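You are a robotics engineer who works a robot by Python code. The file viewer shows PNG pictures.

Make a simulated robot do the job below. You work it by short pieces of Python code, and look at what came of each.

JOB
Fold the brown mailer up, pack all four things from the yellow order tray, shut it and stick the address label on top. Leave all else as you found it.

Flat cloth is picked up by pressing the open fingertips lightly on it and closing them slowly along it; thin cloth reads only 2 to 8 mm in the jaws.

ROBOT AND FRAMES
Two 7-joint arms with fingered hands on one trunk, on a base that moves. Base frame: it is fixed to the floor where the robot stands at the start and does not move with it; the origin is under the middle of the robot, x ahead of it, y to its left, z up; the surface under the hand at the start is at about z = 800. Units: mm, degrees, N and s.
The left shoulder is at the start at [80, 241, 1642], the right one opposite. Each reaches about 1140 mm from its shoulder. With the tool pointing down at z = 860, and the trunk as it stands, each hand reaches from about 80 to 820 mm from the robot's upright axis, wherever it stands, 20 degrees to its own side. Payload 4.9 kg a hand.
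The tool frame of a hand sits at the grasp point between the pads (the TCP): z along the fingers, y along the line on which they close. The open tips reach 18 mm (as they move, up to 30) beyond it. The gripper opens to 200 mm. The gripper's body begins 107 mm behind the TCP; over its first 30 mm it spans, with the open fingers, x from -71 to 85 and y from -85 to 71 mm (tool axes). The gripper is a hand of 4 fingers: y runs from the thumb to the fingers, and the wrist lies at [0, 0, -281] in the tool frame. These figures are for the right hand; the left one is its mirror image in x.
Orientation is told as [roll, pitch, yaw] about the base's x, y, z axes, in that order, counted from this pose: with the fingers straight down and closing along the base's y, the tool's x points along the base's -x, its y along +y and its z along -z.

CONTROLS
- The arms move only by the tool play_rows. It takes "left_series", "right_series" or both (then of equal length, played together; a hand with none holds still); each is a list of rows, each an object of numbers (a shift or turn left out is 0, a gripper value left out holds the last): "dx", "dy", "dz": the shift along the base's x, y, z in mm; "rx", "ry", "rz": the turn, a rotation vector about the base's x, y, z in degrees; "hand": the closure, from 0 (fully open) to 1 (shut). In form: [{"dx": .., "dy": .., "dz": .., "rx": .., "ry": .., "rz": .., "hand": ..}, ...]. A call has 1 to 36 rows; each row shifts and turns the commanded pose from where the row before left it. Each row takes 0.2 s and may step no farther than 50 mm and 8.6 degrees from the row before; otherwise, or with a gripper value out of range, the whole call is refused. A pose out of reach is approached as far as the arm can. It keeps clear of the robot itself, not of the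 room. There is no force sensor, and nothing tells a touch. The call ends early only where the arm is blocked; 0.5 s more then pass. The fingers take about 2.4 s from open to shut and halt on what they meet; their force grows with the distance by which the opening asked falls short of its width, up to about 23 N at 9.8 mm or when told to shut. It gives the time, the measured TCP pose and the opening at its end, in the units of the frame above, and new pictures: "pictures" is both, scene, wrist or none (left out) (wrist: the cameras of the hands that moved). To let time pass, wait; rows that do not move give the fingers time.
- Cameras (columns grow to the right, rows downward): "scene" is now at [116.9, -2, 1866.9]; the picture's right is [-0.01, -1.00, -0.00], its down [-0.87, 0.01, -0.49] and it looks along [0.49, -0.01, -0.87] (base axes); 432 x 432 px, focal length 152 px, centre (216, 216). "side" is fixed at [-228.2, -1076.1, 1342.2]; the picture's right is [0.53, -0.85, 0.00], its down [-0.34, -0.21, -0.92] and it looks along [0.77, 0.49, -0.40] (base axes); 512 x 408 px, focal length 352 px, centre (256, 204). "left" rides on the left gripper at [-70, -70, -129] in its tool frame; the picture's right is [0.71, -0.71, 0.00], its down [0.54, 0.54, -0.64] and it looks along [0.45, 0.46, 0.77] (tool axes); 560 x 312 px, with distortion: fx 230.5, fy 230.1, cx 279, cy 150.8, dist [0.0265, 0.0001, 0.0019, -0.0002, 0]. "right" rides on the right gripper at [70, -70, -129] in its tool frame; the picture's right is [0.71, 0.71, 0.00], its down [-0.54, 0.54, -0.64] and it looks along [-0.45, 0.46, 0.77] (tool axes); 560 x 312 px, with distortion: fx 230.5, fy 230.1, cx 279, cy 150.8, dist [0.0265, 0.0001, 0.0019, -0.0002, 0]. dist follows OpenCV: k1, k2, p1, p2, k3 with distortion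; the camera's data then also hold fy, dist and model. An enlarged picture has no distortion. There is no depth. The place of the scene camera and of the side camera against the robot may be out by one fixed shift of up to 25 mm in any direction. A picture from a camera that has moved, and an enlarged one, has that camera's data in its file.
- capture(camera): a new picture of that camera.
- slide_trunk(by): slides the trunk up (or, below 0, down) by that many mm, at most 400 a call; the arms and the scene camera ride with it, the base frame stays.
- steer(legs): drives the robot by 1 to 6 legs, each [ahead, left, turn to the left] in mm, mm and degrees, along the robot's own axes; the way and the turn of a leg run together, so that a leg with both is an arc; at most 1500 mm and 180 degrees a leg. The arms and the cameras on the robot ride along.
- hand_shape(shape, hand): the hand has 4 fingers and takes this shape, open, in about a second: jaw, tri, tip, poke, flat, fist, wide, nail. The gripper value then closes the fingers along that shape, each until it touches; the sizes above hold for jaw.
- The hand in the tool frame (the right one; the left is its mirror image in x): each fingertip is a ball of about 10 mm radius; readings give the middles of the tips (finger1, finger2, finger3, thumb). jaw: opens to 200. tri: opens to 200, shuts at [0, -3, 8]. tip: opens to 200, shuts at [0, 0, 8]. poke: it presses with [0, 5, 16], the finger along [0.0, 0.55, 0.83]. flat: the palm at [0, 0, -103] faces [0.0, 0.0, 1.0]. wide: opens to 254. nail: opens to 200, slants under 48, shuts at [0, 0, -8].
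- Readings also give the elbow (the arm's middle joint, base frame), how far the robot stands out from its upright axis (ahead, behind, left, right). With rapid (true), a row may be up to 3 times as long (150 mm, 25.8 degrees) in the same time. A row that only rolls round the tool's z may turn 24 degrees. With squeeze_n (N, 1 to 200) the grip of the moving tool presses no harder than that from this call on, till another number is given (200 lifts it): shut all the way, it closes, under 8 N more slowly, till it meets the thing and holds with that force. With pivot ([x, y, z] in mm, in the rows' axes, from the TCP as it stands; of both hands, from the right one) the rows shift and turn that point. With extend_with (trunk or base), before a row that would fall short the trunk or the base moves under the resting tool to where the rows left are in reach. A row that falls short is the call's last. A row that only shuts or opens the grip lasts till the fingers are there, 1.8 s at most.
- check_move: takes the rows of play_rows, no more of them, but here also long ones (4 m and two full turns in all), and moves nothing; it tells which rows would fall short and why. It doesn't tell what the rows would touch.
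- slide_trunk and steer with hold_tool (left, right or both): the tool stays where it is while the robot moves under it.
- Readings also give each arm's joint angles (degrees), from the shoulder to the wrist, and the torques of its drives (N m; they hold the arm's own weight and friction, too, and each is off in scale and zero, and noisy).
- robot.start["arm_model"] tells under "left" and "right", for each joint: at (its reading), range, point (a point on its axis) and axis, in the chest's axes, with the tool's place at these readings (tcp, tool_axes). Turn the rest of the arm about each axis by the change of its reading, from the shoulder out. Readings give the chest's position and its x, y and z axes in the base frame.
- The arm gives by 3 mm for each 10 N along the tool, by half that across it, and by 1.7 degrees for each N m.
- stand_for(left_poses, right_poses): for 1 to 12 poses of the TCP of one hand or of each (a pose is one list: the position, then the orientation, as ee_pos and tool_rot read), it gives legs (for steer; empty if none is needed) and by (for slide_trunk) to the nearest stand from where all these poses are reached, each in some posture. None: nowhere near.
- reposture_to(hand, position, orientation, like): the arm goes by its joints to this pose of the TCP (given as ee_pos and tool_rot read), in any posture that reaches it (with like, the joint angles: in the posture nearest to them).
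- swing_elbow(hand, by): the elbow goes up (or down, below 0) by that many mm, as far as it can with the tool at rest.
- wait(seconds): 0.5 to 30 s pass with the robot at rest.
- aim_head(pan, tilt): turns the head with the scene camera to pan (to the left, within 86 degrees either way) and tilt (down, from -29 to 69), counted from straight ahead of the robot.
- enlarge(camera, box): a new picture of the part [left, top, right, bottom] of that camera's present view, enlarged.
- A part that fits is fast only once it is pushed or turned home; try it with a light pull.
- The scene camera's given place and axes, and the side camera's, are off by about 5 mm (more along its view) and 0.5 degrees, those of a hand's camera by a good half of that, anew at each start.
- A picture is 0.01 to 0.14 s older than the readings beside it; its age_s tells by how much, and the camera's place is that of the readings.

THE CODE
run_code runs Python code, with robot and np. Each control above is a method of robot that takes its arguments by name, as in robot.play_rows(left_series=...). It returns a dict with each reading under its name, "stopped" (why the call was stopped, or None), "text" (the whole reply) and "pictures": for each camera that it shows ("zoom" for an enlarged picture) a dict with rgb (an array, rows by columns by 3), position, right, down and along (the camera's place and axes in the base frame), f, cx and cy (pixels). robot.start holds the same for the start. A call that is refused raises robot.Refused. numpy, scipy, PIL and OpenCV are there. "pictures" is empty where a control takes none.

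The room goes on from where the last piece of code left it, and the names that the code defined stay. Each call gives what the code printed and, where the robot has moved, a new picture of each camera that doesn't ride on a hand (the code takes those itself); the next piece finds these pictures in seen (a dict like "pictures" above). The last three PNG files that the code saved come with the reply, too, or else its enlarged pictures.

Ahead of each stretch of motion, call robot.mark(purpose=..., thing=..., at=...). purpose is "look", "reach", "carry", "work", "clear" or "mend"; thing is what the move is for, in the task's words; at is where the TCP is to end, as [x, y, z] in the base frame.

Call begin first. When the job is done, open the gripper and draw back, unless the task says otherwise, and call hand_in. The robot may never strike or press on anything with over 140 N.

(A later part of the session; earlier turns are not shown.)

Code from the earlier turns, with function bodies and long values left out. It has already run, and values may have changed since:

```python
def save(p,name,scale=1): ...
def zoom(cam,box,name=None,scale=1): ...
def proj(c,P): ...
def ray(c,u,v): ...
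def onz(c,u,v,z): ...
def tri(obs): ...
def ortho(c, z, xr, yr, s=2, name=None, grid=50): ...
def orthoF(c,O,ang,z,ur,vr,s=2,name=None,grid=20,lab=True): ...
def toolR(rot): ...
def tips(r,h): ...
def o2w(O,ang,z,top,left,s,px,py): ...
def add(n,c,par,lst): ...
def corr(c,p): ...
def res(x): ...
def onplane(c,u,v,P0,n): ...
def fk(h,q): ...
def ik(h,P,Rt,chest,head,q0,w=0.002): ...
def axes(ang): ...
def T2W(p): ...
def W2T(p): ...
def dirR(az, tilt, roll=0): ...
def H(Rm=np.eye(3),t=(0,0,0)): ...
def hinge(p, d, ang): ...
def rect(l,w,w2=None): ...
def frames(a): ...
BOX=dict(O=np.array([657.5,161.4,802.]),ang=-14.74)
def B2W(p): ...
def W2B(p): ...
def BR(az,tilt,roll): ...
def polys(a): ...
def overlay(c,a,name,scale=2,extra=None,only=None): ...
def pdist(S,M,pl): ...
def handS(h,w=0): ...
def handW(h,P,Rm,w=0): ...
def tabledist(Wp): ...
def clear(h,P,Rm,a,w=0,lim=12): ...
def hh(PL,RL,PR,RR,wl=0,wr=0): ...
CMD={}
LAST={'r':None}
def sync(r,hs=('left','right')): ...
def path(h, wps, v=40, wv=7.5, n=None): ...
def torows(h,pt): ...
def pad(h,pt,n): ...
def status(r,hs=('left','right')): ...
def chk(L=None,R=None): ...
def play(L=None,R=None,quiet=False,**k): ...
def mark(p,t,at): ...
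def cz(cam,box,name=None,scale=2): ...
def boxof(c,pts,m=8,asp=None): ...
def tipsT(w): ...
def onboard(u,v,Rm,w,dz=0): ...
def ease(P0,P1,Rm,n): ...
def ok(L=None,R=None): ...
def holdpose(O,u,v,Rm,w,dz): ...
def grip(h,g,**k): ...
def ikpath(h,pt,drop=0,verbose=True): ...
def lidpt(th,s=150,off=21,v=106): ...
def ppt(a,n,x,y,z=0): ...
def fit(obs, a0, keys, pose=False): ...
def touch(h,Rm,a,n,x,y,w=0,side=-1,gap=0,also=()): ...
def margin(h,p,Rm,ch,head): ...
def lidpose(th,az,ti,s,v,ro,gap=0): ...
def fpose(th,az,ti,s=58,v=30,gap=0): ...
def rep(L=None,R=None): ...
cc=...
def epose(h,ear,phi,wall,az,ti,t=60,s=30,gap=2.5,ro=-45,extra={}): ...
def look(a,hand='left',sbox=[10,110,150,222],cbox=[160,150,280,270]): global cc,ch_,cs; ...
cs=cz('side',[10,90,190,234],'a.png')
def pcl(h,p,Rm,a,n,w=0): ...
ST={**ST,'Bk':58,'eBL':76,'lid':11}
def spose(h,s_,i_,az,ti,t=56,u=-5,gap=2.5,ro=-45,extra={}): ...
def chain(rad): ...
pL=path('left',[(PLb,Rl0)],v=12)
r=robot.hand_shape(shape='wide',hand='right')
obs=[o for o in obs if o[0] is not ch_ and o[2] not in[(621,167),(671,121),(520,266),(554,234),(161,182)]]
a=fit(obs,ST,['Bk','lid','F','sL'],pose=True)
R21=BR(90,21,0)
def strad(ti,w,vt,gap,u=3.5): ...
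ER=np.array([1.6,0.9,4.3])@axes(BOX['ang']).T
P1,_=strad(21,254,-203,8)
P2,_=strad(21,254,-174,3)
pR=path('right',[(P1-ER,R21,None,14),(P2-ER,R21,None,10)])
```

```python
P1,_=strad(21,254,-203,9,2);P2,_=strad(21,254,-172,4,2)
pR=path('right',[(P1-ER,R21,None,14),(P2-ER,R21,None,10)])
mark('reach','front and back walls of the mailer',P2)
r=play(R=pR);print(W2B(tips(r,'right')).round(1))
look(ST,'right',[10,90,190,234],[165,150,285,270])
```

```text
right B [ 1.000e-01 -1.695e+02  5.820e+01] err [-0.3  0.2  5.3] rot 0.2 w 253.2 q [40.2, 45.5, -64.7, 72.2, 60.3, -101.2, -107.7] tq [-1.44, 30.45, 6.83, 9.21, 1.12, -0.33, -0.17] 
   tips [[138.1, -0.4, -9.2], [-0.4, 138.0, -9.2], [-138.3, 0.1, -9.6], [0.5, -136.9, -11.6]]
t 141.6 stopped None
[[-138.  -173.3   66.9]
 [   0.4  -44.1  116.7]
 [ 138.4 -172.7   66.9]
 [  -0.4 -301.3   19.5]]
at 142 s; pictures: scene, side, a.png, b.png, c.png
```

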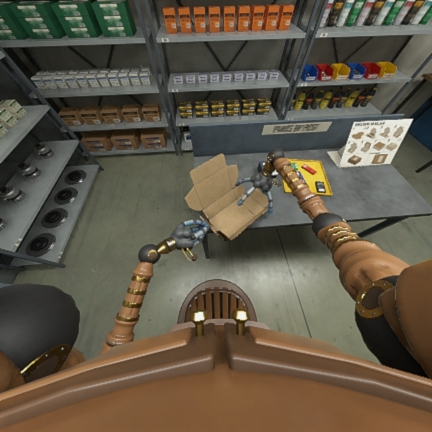

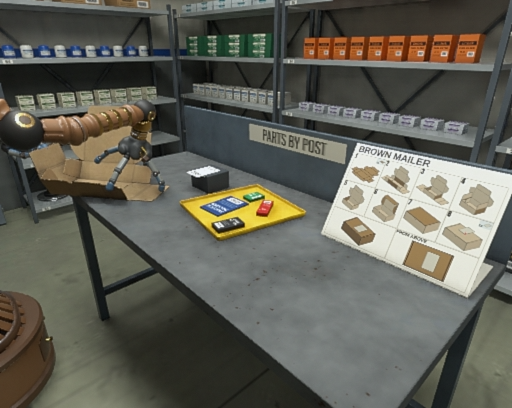

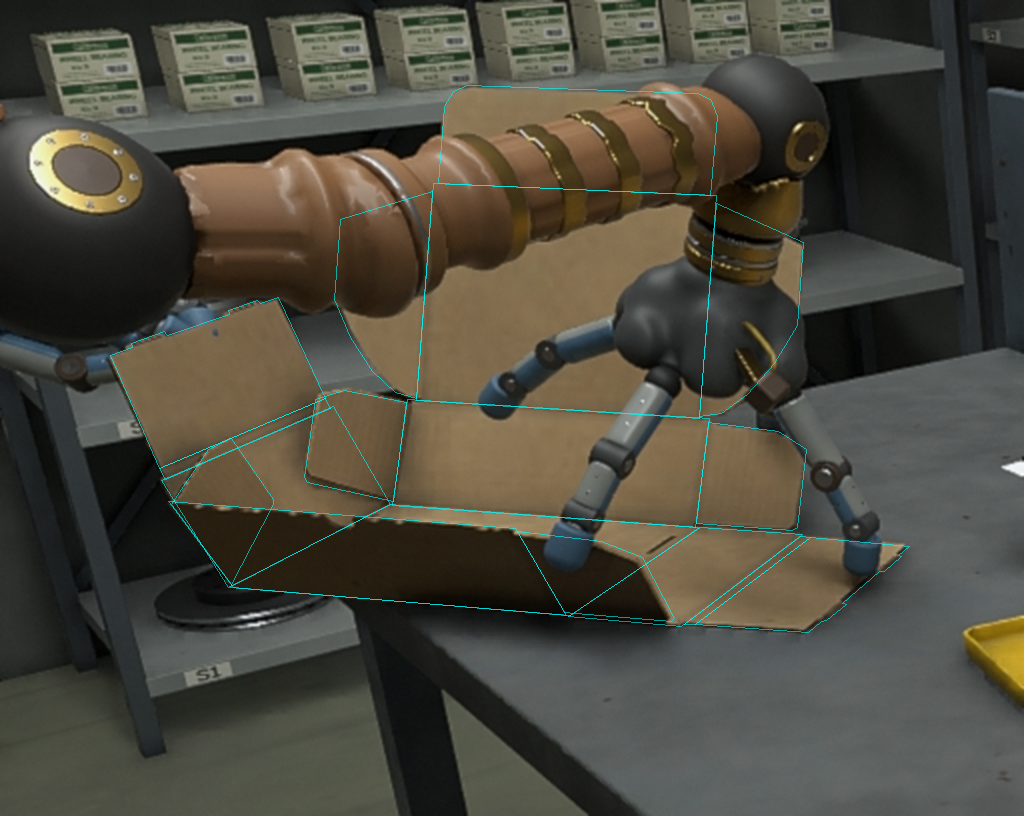

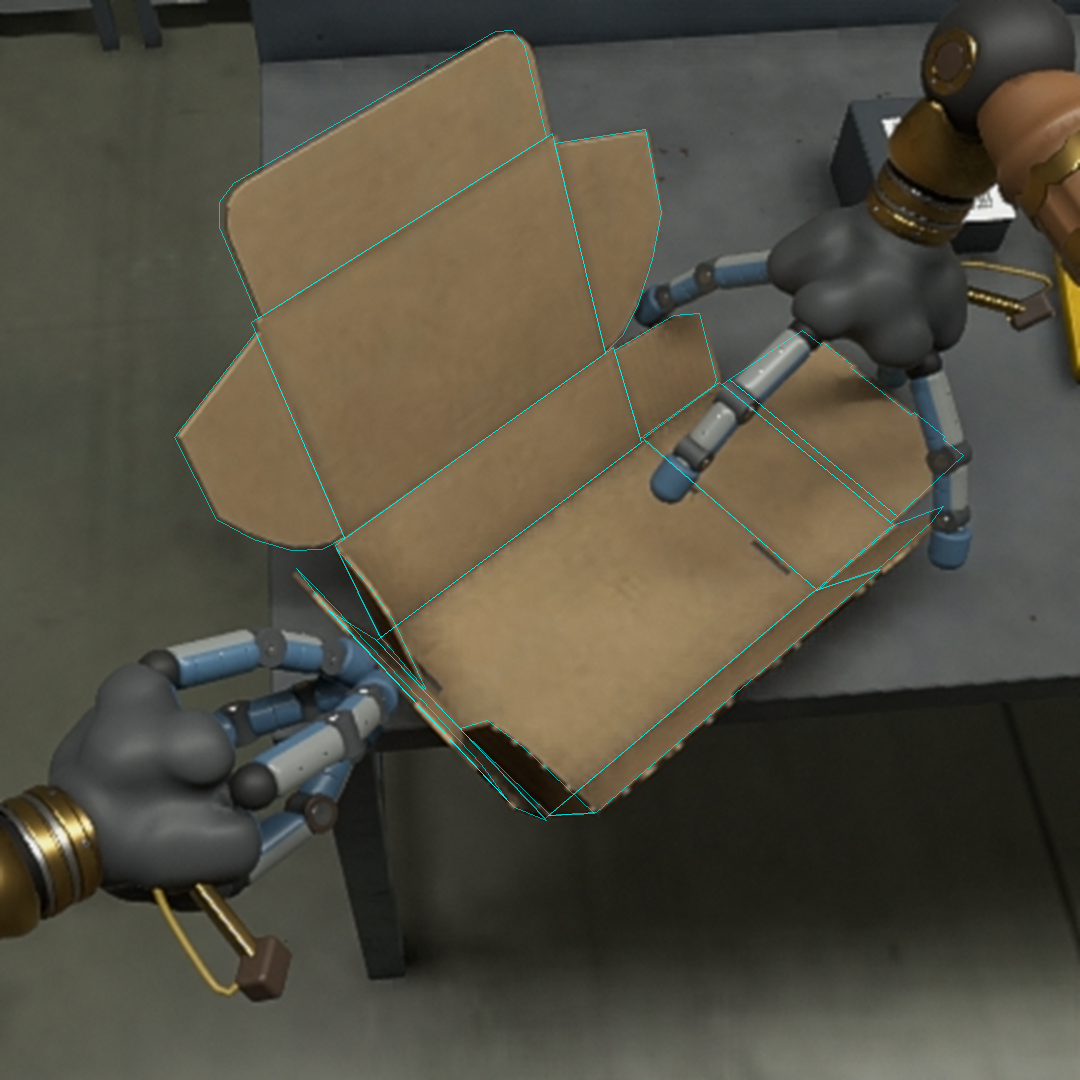

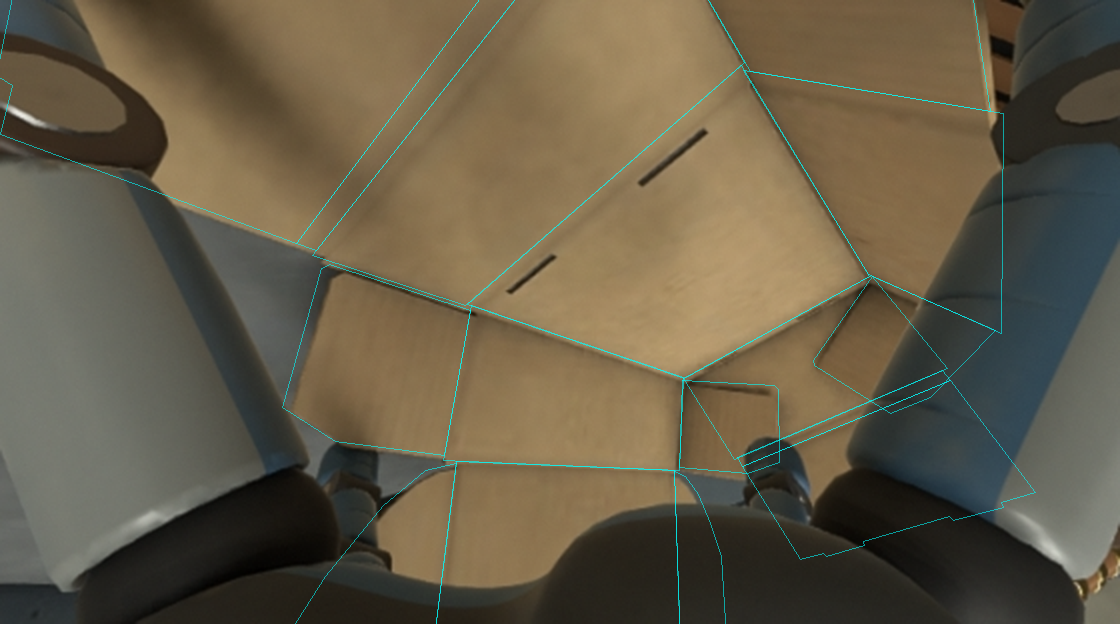

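```python
np.set_printoptions(suppress=True)
ER=np.array([-0.3,0.2,5.3])@axes(BOX['ang']).T
pR=[]
for ti,w,vt in[(21.3,240,-172),(22,226,-171),(23.2,212,-170),(24.8,200,-168),(26.5,190,-167),(28,186,-166)]:
    P,Rm=strad(ti,w,vt,3,0.5);pR.append((P-ER,Rm,round(1-w/254,3)))
print(ok(R=pR))
mark('work','front and back walls of the mailer',P)
r=play(R=pR);print(W2B(tips(r,'right')).round(1))
ST.update(F=84,Bk=84)
look(ST,'right',[10,90,190,234],[165,150,285,270])
```

```text
True
right B [   0.  -168.8   71.2] err [-0.8  1.2  5.6] rot 0.4 w 201.8 q [38.0, 47.2, -61.5, 66.3, 66.1, -103.7, -110.5] tq [-1.46, 30.26, 5.07, 8.81, 1.23, -0.39, -0.1] 
   tips [[126.2, -0.1, -1.7], [0.0, 99.6, 9.5], [-127.8, 0.3, -4.2], [0.1, -102.0, 8.9]]
t 143.4 stopped None
[[-126.2 -170.    73.5]
 [   0.   -76.4  109.6]
 [ 127.8 -170.1   74.2]
 [  -0.2 -254.7   15.5]]
at 145 s; pictures: scene, side, a.png, b.png, c.png
```

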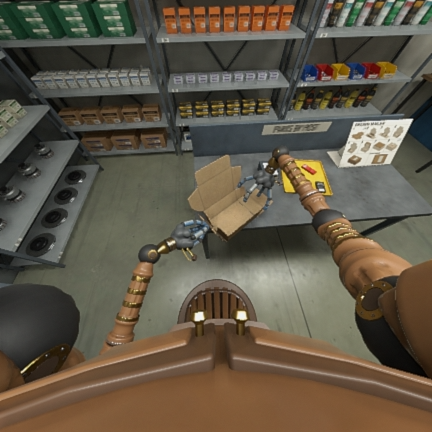

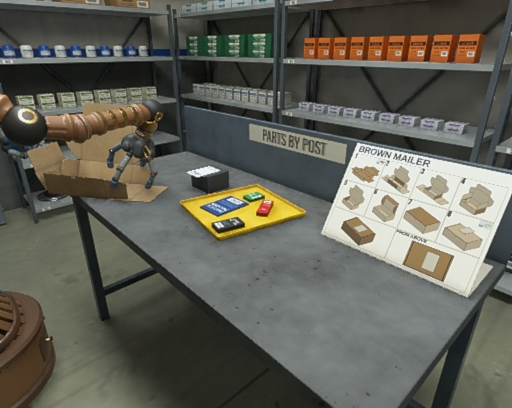

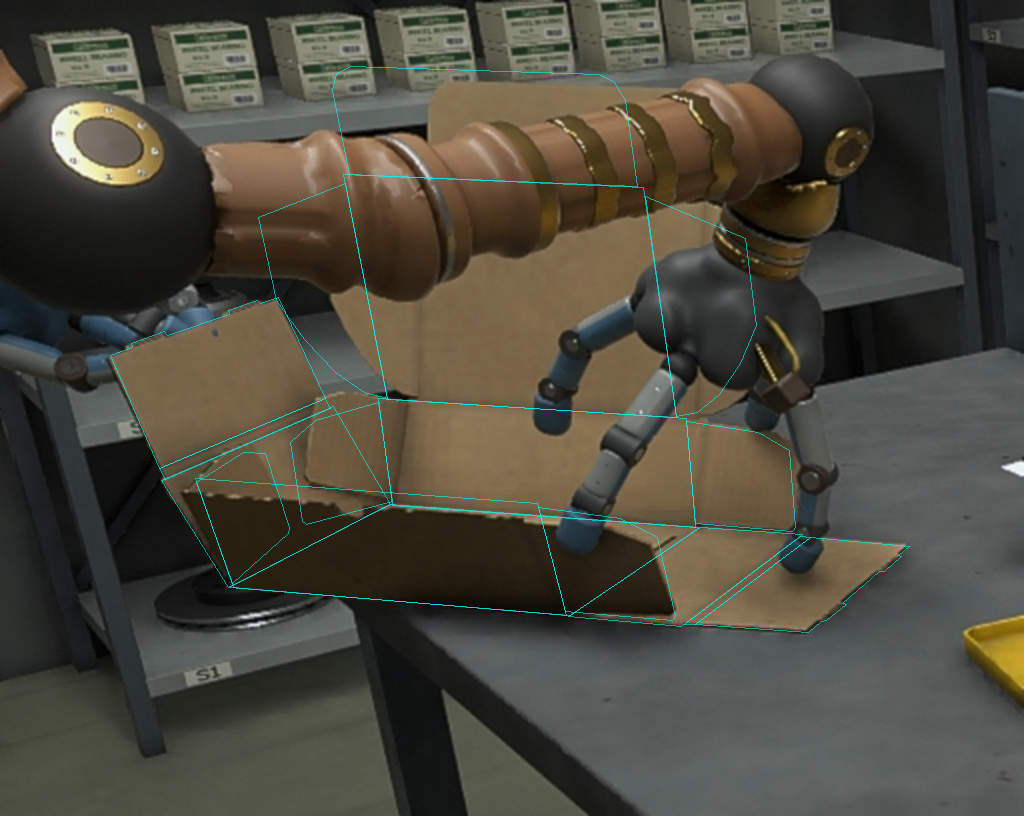

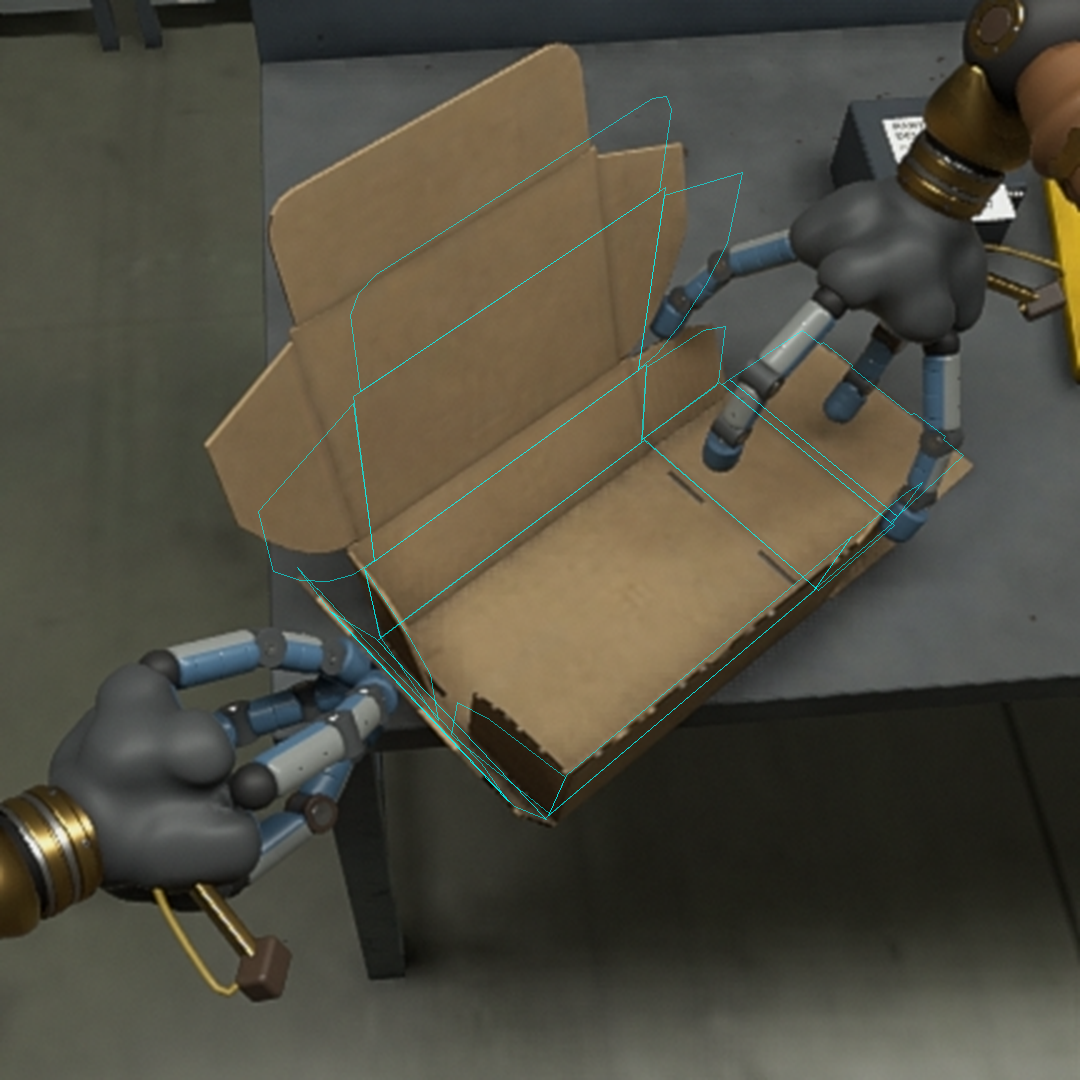

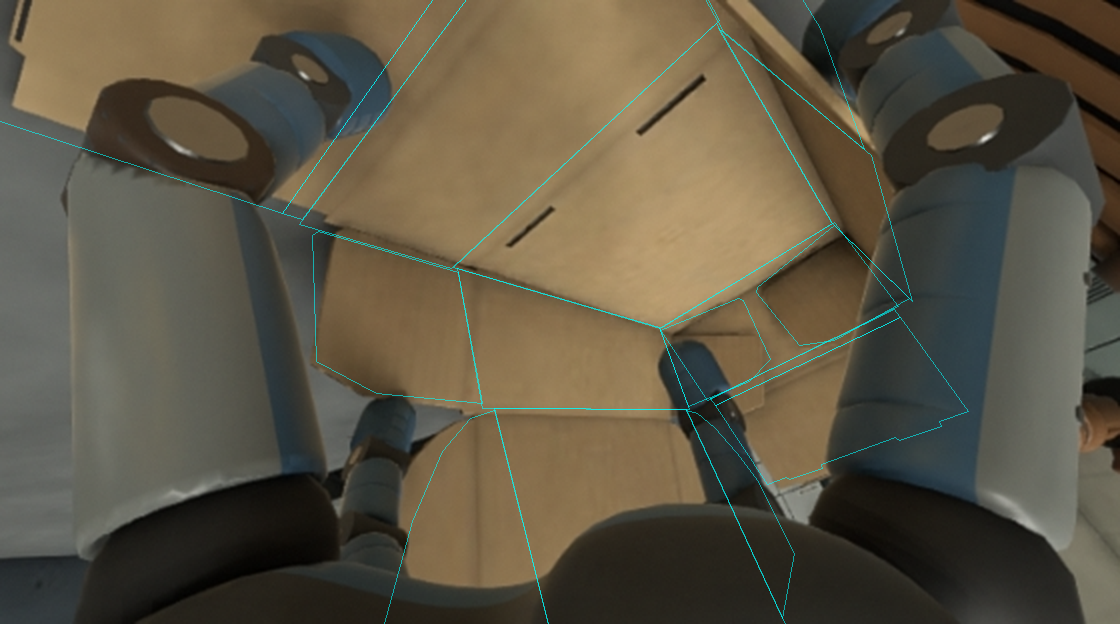

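```python
c=robot.capture(camera='right');print(c['text'][:1500])
look(ST,'right',[10,90,190,234],[165,150,285,270])
```

```text
taken
at 145 s; pictures: a.png, b.png, c.png
```

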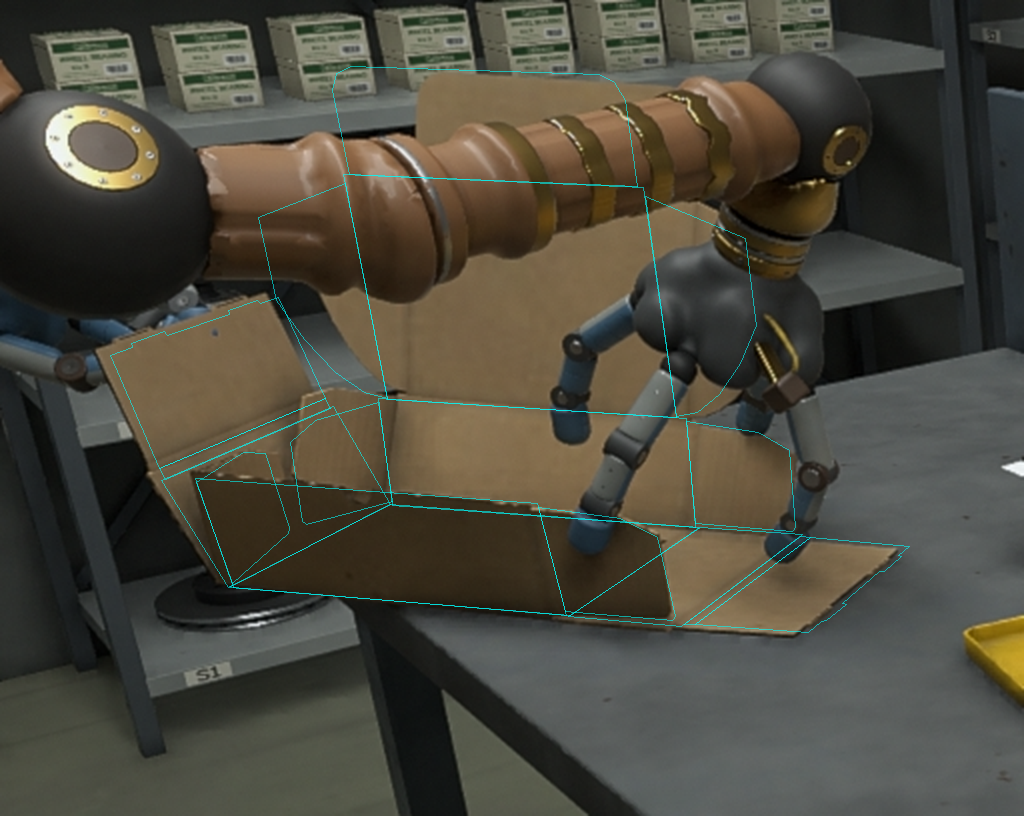

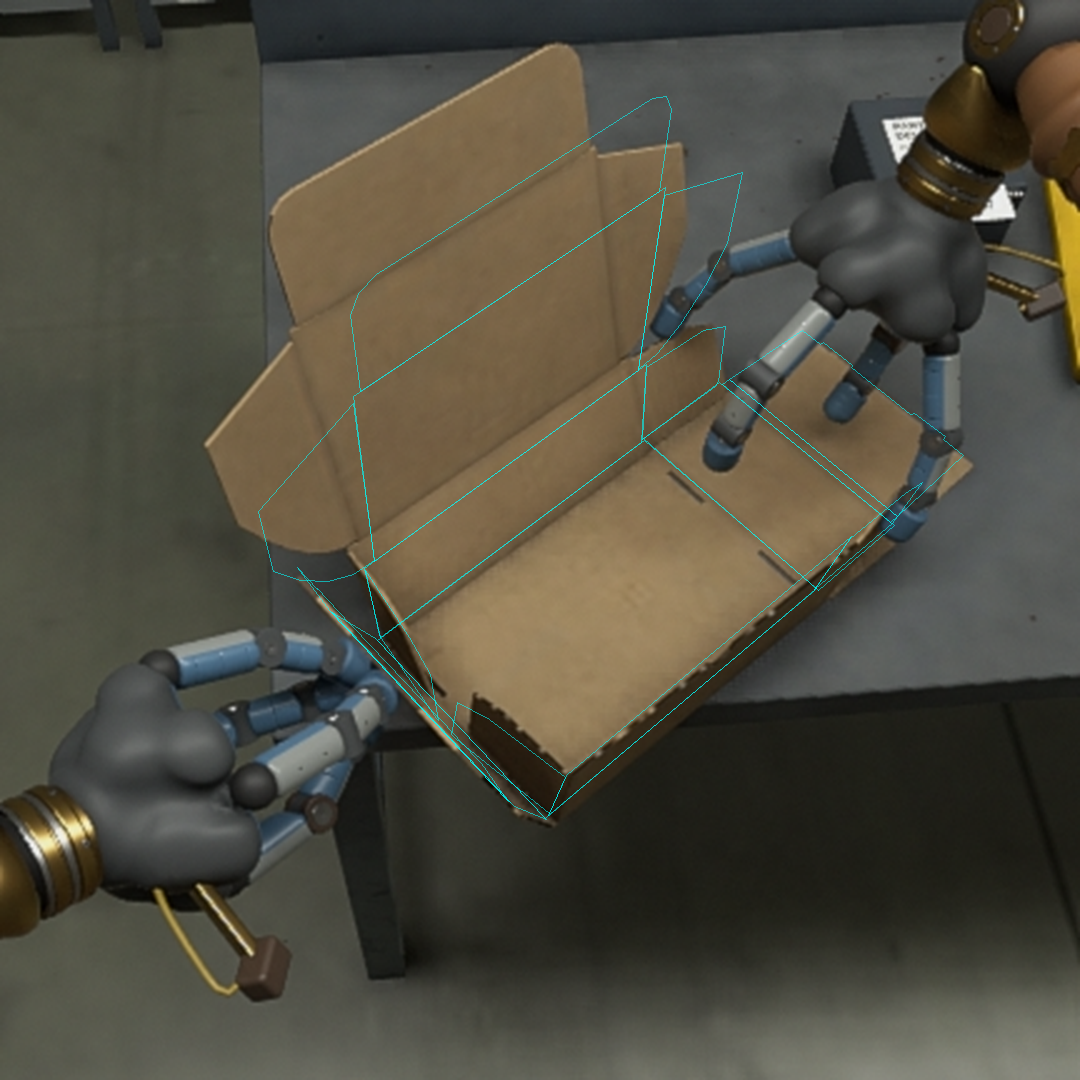

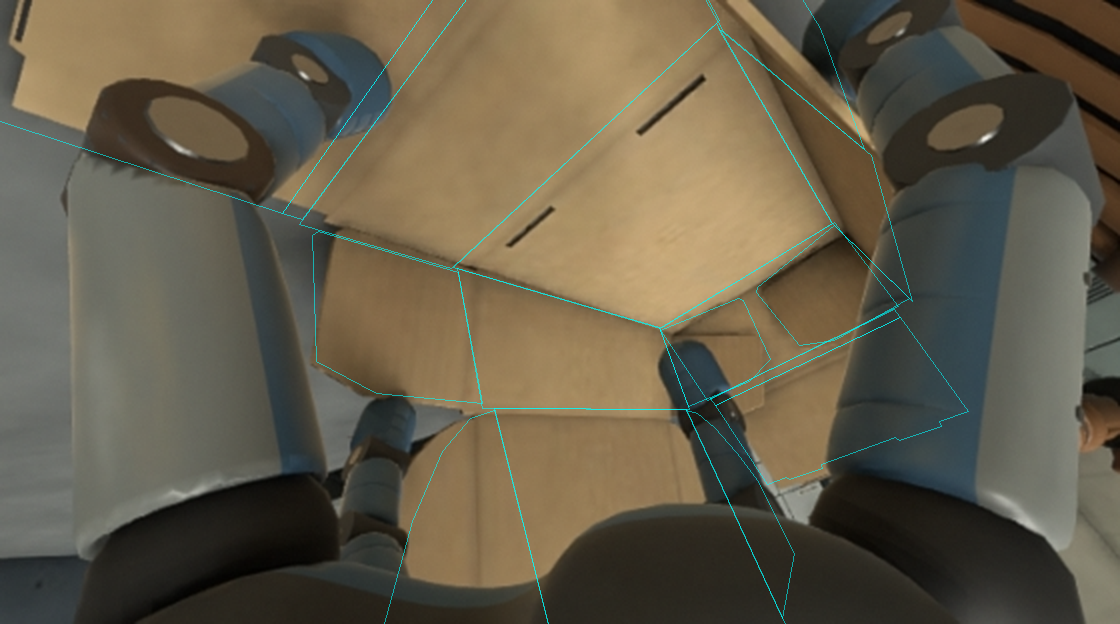

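```python
r=robot.wait(seconds=0.5);LAST['r']=r;status(r,['right'])
obs=[(cc,2.5,(669,473),'base',(64,-124.5,1.5)),(cc,2.5,(703,501),'base',(28,-124.5,1.5)),(cc,2.5,(760,551),'base',(-28,-124.5,1.5)),(cc,2.5,(795,582),'base',(-64,-124.5,1.5)),
(cc,2.5,(972,465),'iR',(80,-81)),(cs,2,(896,548),'iR',(80,81)),(cs,2,(796,634),'iR',(80,-81)),
(cs,2,(97,348),'iL',(80,81)),(cs,2,(268,296),'iL',(80,-81)),(cc,2.5,(207,444),'dL',(74,-136.5)),(cc,2.5,(682,144),'dR',(74,136.5)),(cc,2.5,(350,549),'Bk',(83.5,128)),(cs,2,(398,399),'Bk',(83.5,128)),(cc,2.5,(564,775),'F',(84,-128)),(cs,2,(193,473),'F',(84,-128)),(cc,2.5,(292,329),'lid',(169.5,120)),(cc,2.5,(595,148),'lid',(169.5,-120))]
a=fit(obs,{**ST,'Bk':65},['Bk','lid','F','sL','dL','dR'],pose=True);ST.update(a)
print(W2B(tips(r,'right')).round(1))
cs=cz('side',[120,140,170,180]);overlay(cs,ST,'a.png',1,extra=tips(r,'right'))
cc=cz('scene',[225,165,275,215]);overlay(cc,ST,'b.png',2,extra=tips(r,'right'))
ch_=robot.capture(camera='right')['pictures']['right'];overlay(ch_,ST,'c.png',2,extra=tips(r,'right'))
```

```text
right B [   2.8 -169.3   75.8] err [ 2.   0.6 10.2] rot 1.6 w 186.6 q [38.8, 46.7, -61.0, 67.5, 66.2, -102.9, -110.9] tq [-0.52, 24.34, 1.89, 5.6, -0.52, -2.05, 0.08] 
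   tips [[104.1, -0.3, 8.1], [0.3, 101.7, 8.1], [-111.4, 1.6, 4.3], [-0.2, -102.7, 8.4]]
t 145.1 stopped None
{'Bk': 68.5, 'lid': 3.6, 'F': 86.8, 'sL': 65.7, 'dL': 5.2, 'dR': -2.0} res [3.3 1.1 2.  0.7 3.5 6.3 3.9 6.5 4.2 4.9 2.  1.7 0.7 2.3 2.4 5.6 1.1] ('T', array([-98.8,  27.6, 802. ]), np.float64(34.4))
[[ -91.1 -168.7   65.6]
 [   9.2  -76.2  116.2]
 [ 124.2 -163.8   75.9]
 [  16.6 -256.6   20.3]]
at 147 s; pictures: scene, side, a.png, b.png, c.png
```

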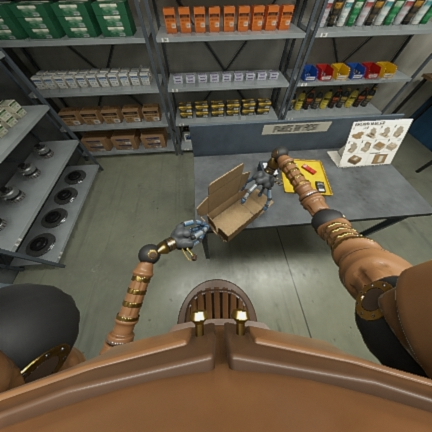

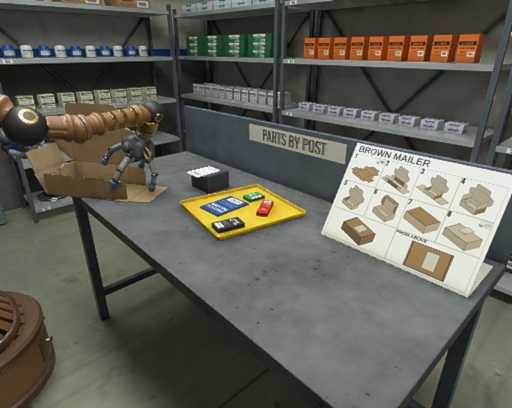

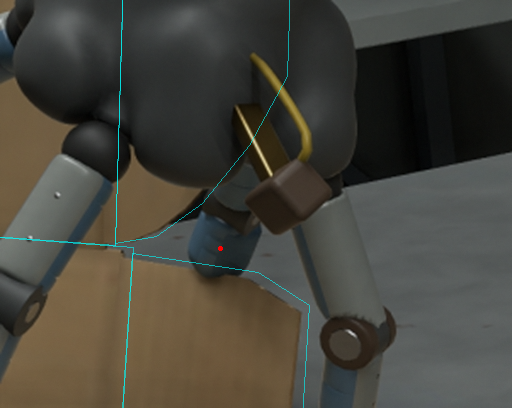

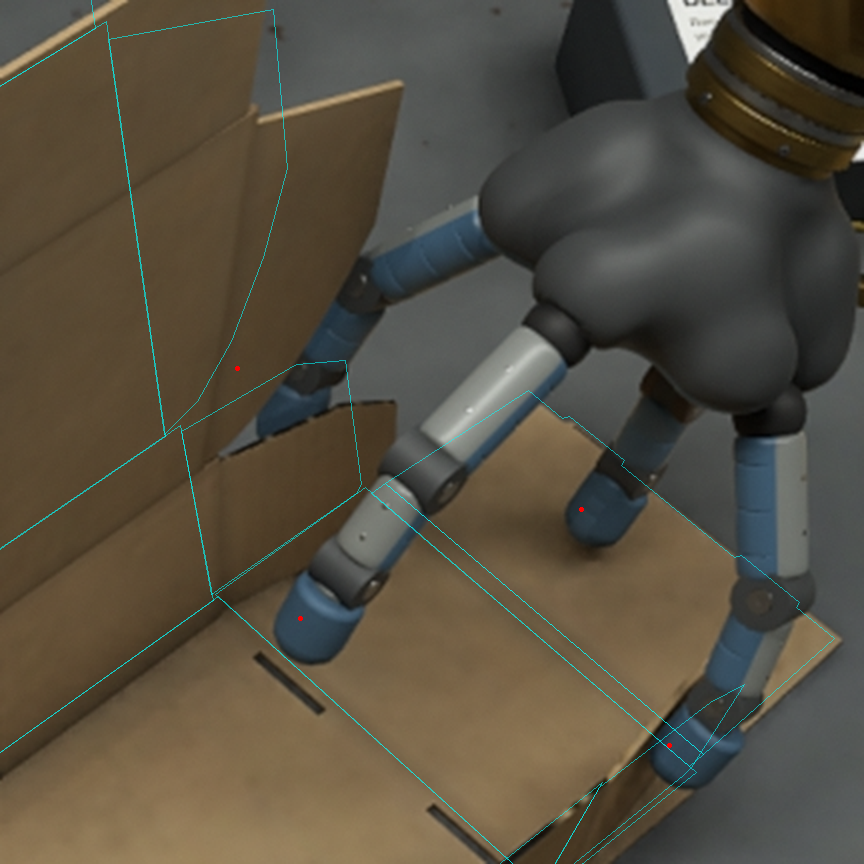

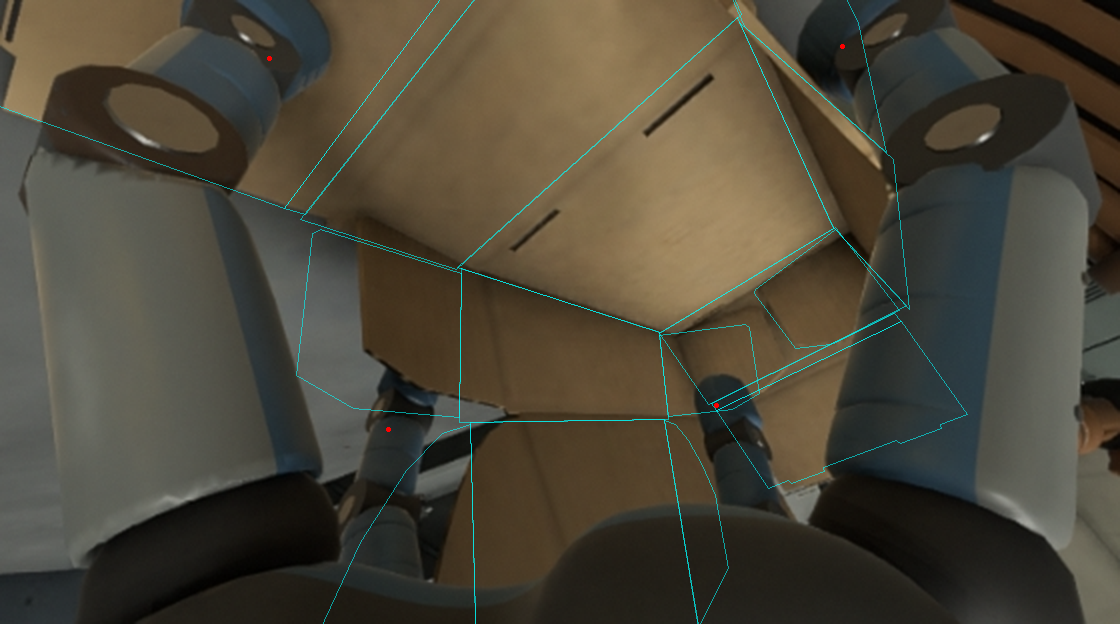

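```python
r=robot.wait(seconds=0.8);LAST['r']=r;status(r,['right']);print(W2B(tips(r,'right')).round(1))
ST.update(Bk=85)
look(ST,'right',[10,90,190,234],[165,150,285,270])
```

```text
right B [  10.2 -168.8   69.5] err [-0.6  1.7  3.9] rot 0.4 w 183.5 q [38.0, 47.1, -61.5, 66.3, 66.0, -103.6, -110.7] tq [-1.46, 31.63, 6.07, 9.61, 1.47, -0.26, -0.06] 
   tips [[101.2, -1.2, 8.3], [0.3, 101.7, 8.1], [-103.4, -0.6, 7.6], [-0.2, -102.7, 8.4]]
t 147.3 stopped None
[[ -91.  -169.2   62. ]
 [   7.1  -75.1  109.9]
 [ 113.5 -162.4   62.1]
 [  13.  -255.6   14. ]]
at 148 s; pictures: scene, side, a.png, b.png, c.png
```

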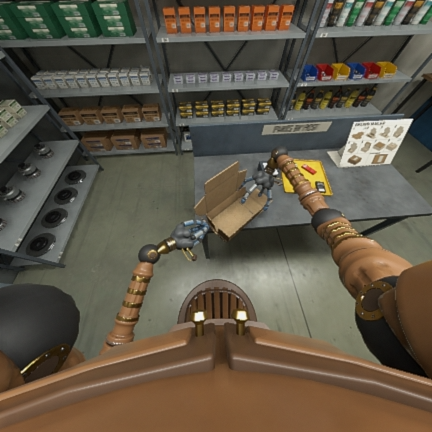

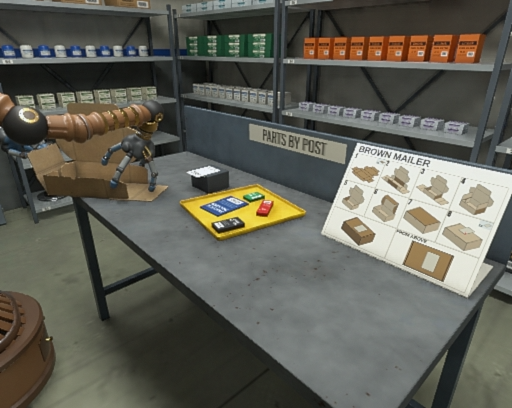

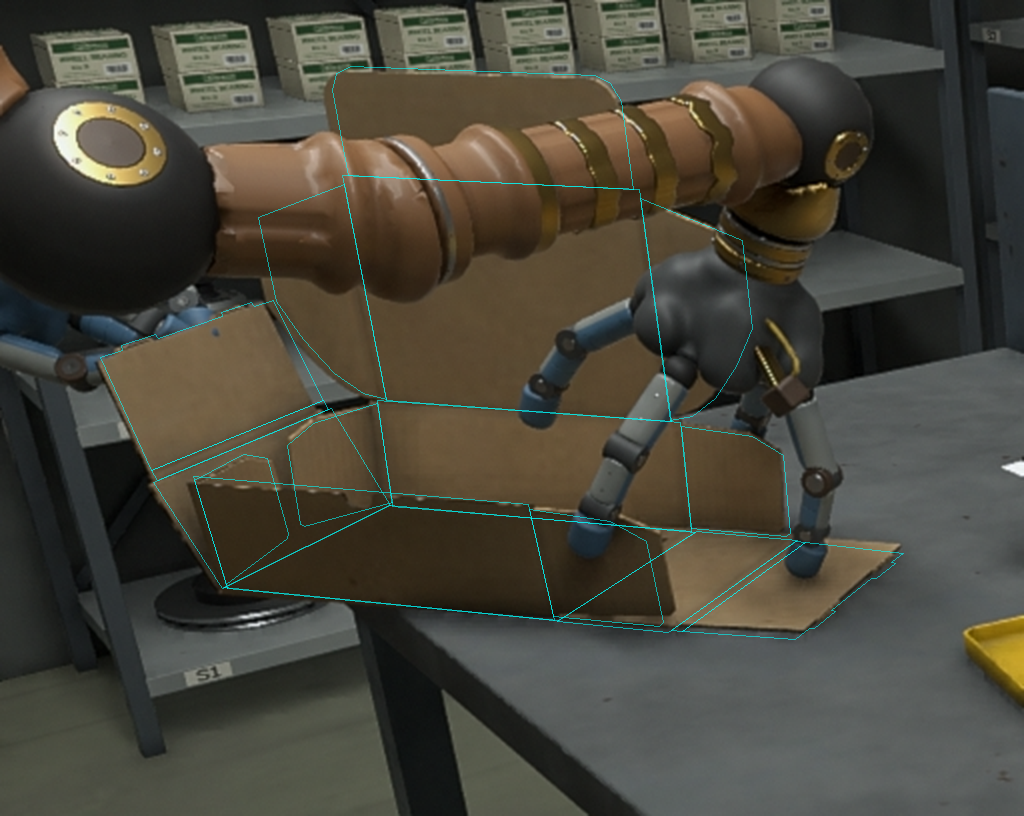

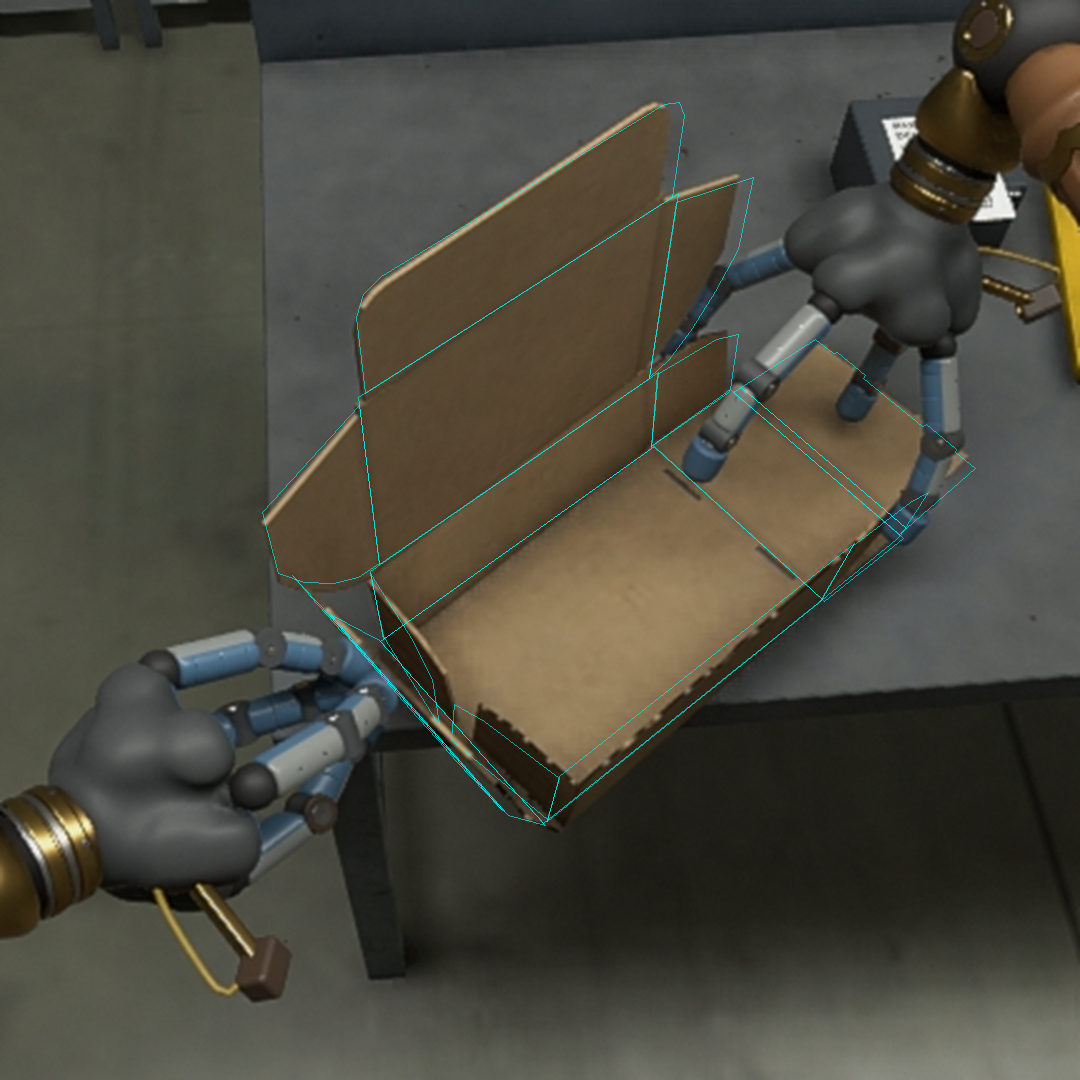

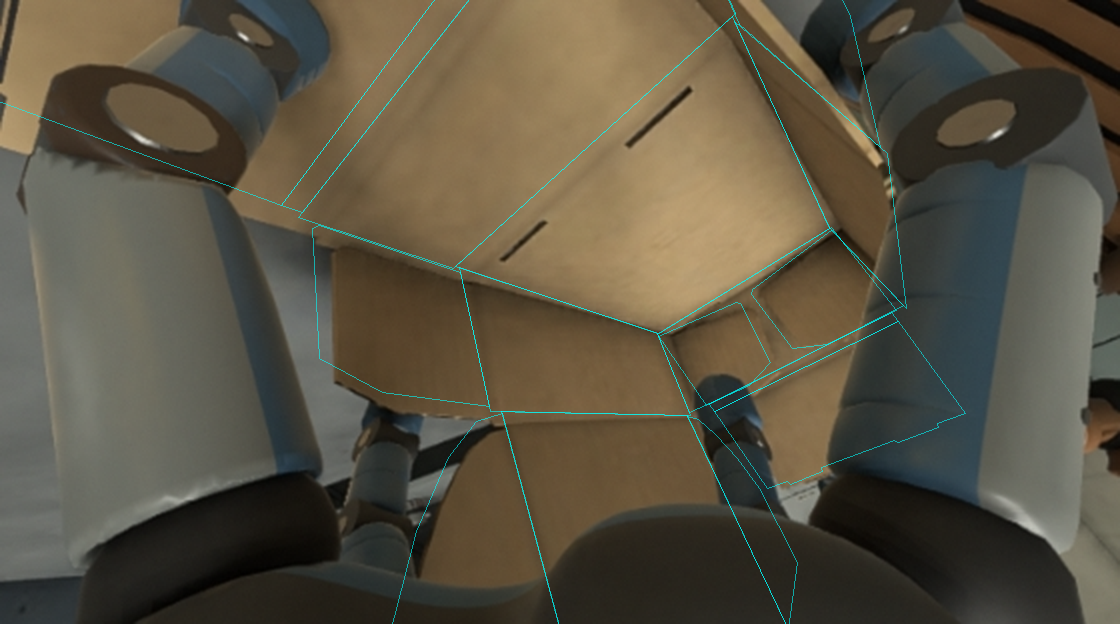

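```python
obs=[(cc,2.5,(666,470),'base',(64,-124.5,1.5)),(cc,2.5,(700,498),'base',(28,-124.5,1.5)),(cc,2.5,(757,546),'base',(-28,-124.5,1.5)),(cc,2.5,(794,578),'base',(-64,-124.5,1.5)),
(cs,2,(898,545),'iR',(80,81)),(cs,2,(798,630),'iR',(80,-81)),(cc,2.5,(817,341),'iR',(80,81)),
(cs,2,(99,361),'iL',(80,81)),(cs,2,(267,303),'iL',(80,-81)),(cc,2.5,(264,523),'dL',(74,-136.5)),(cc,2.5,(738,177),'dR',(74,136.5)),(cc,2.5,(371,580),'Bk',(83.5,128)),(cs,2,(376,404),'Bk',(83.5,128)),(cc,2.5,(575,783),'F',(84,-128)),(cs,2,(189,484),'F',(84,-128)),(cc,2.5,(558,830),'base',(-86.5,131)),(cs,2,(219,589),'base',(-86.5,131))]
a=fit(obs,ST,['Bk','lid','F','sL','dL','dR'],pose=True);ST.update(a)
print(W2B(tips(r,'right')).round(1),W2B(CMD['left'][0]).round(1))
cs=cz('side',[20,125,90,185]);overlay(cs,ST,'a.png',2)
cc=cz('scene',[188,200,238,250]);overlay(cc,ST,'b.png',2.4)
ch_=robot.capture(camera='left')['pictures']['left'];overlay(ch_,ST,'c.png',2)
```

```text
{'Bk': 82.4, 'lid': 13.3, 'F': 85.5, 'sL': 67.1, 'dL': -7.3, 'dR': -16.7} res [1.1 2.3 2.3 2.6 5.6 5.4 6.5 1.3 1.3 1.2 1.7 2.3 3.4 1.7 2.2 2.7 2. ] ('T', array([-101.6,   25.7,  802. ]), np.float64(35.92))
[[ -92.  -166.7   62. ]
 [   8.5  -75.3  109.9]
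 [ 112.5 -165.4   62.1]
 [   9.7 -255.8   14. ]] [ 16.3 208.6 145. ]
at 148 s; pictures: a.png, b.png, c.png
```

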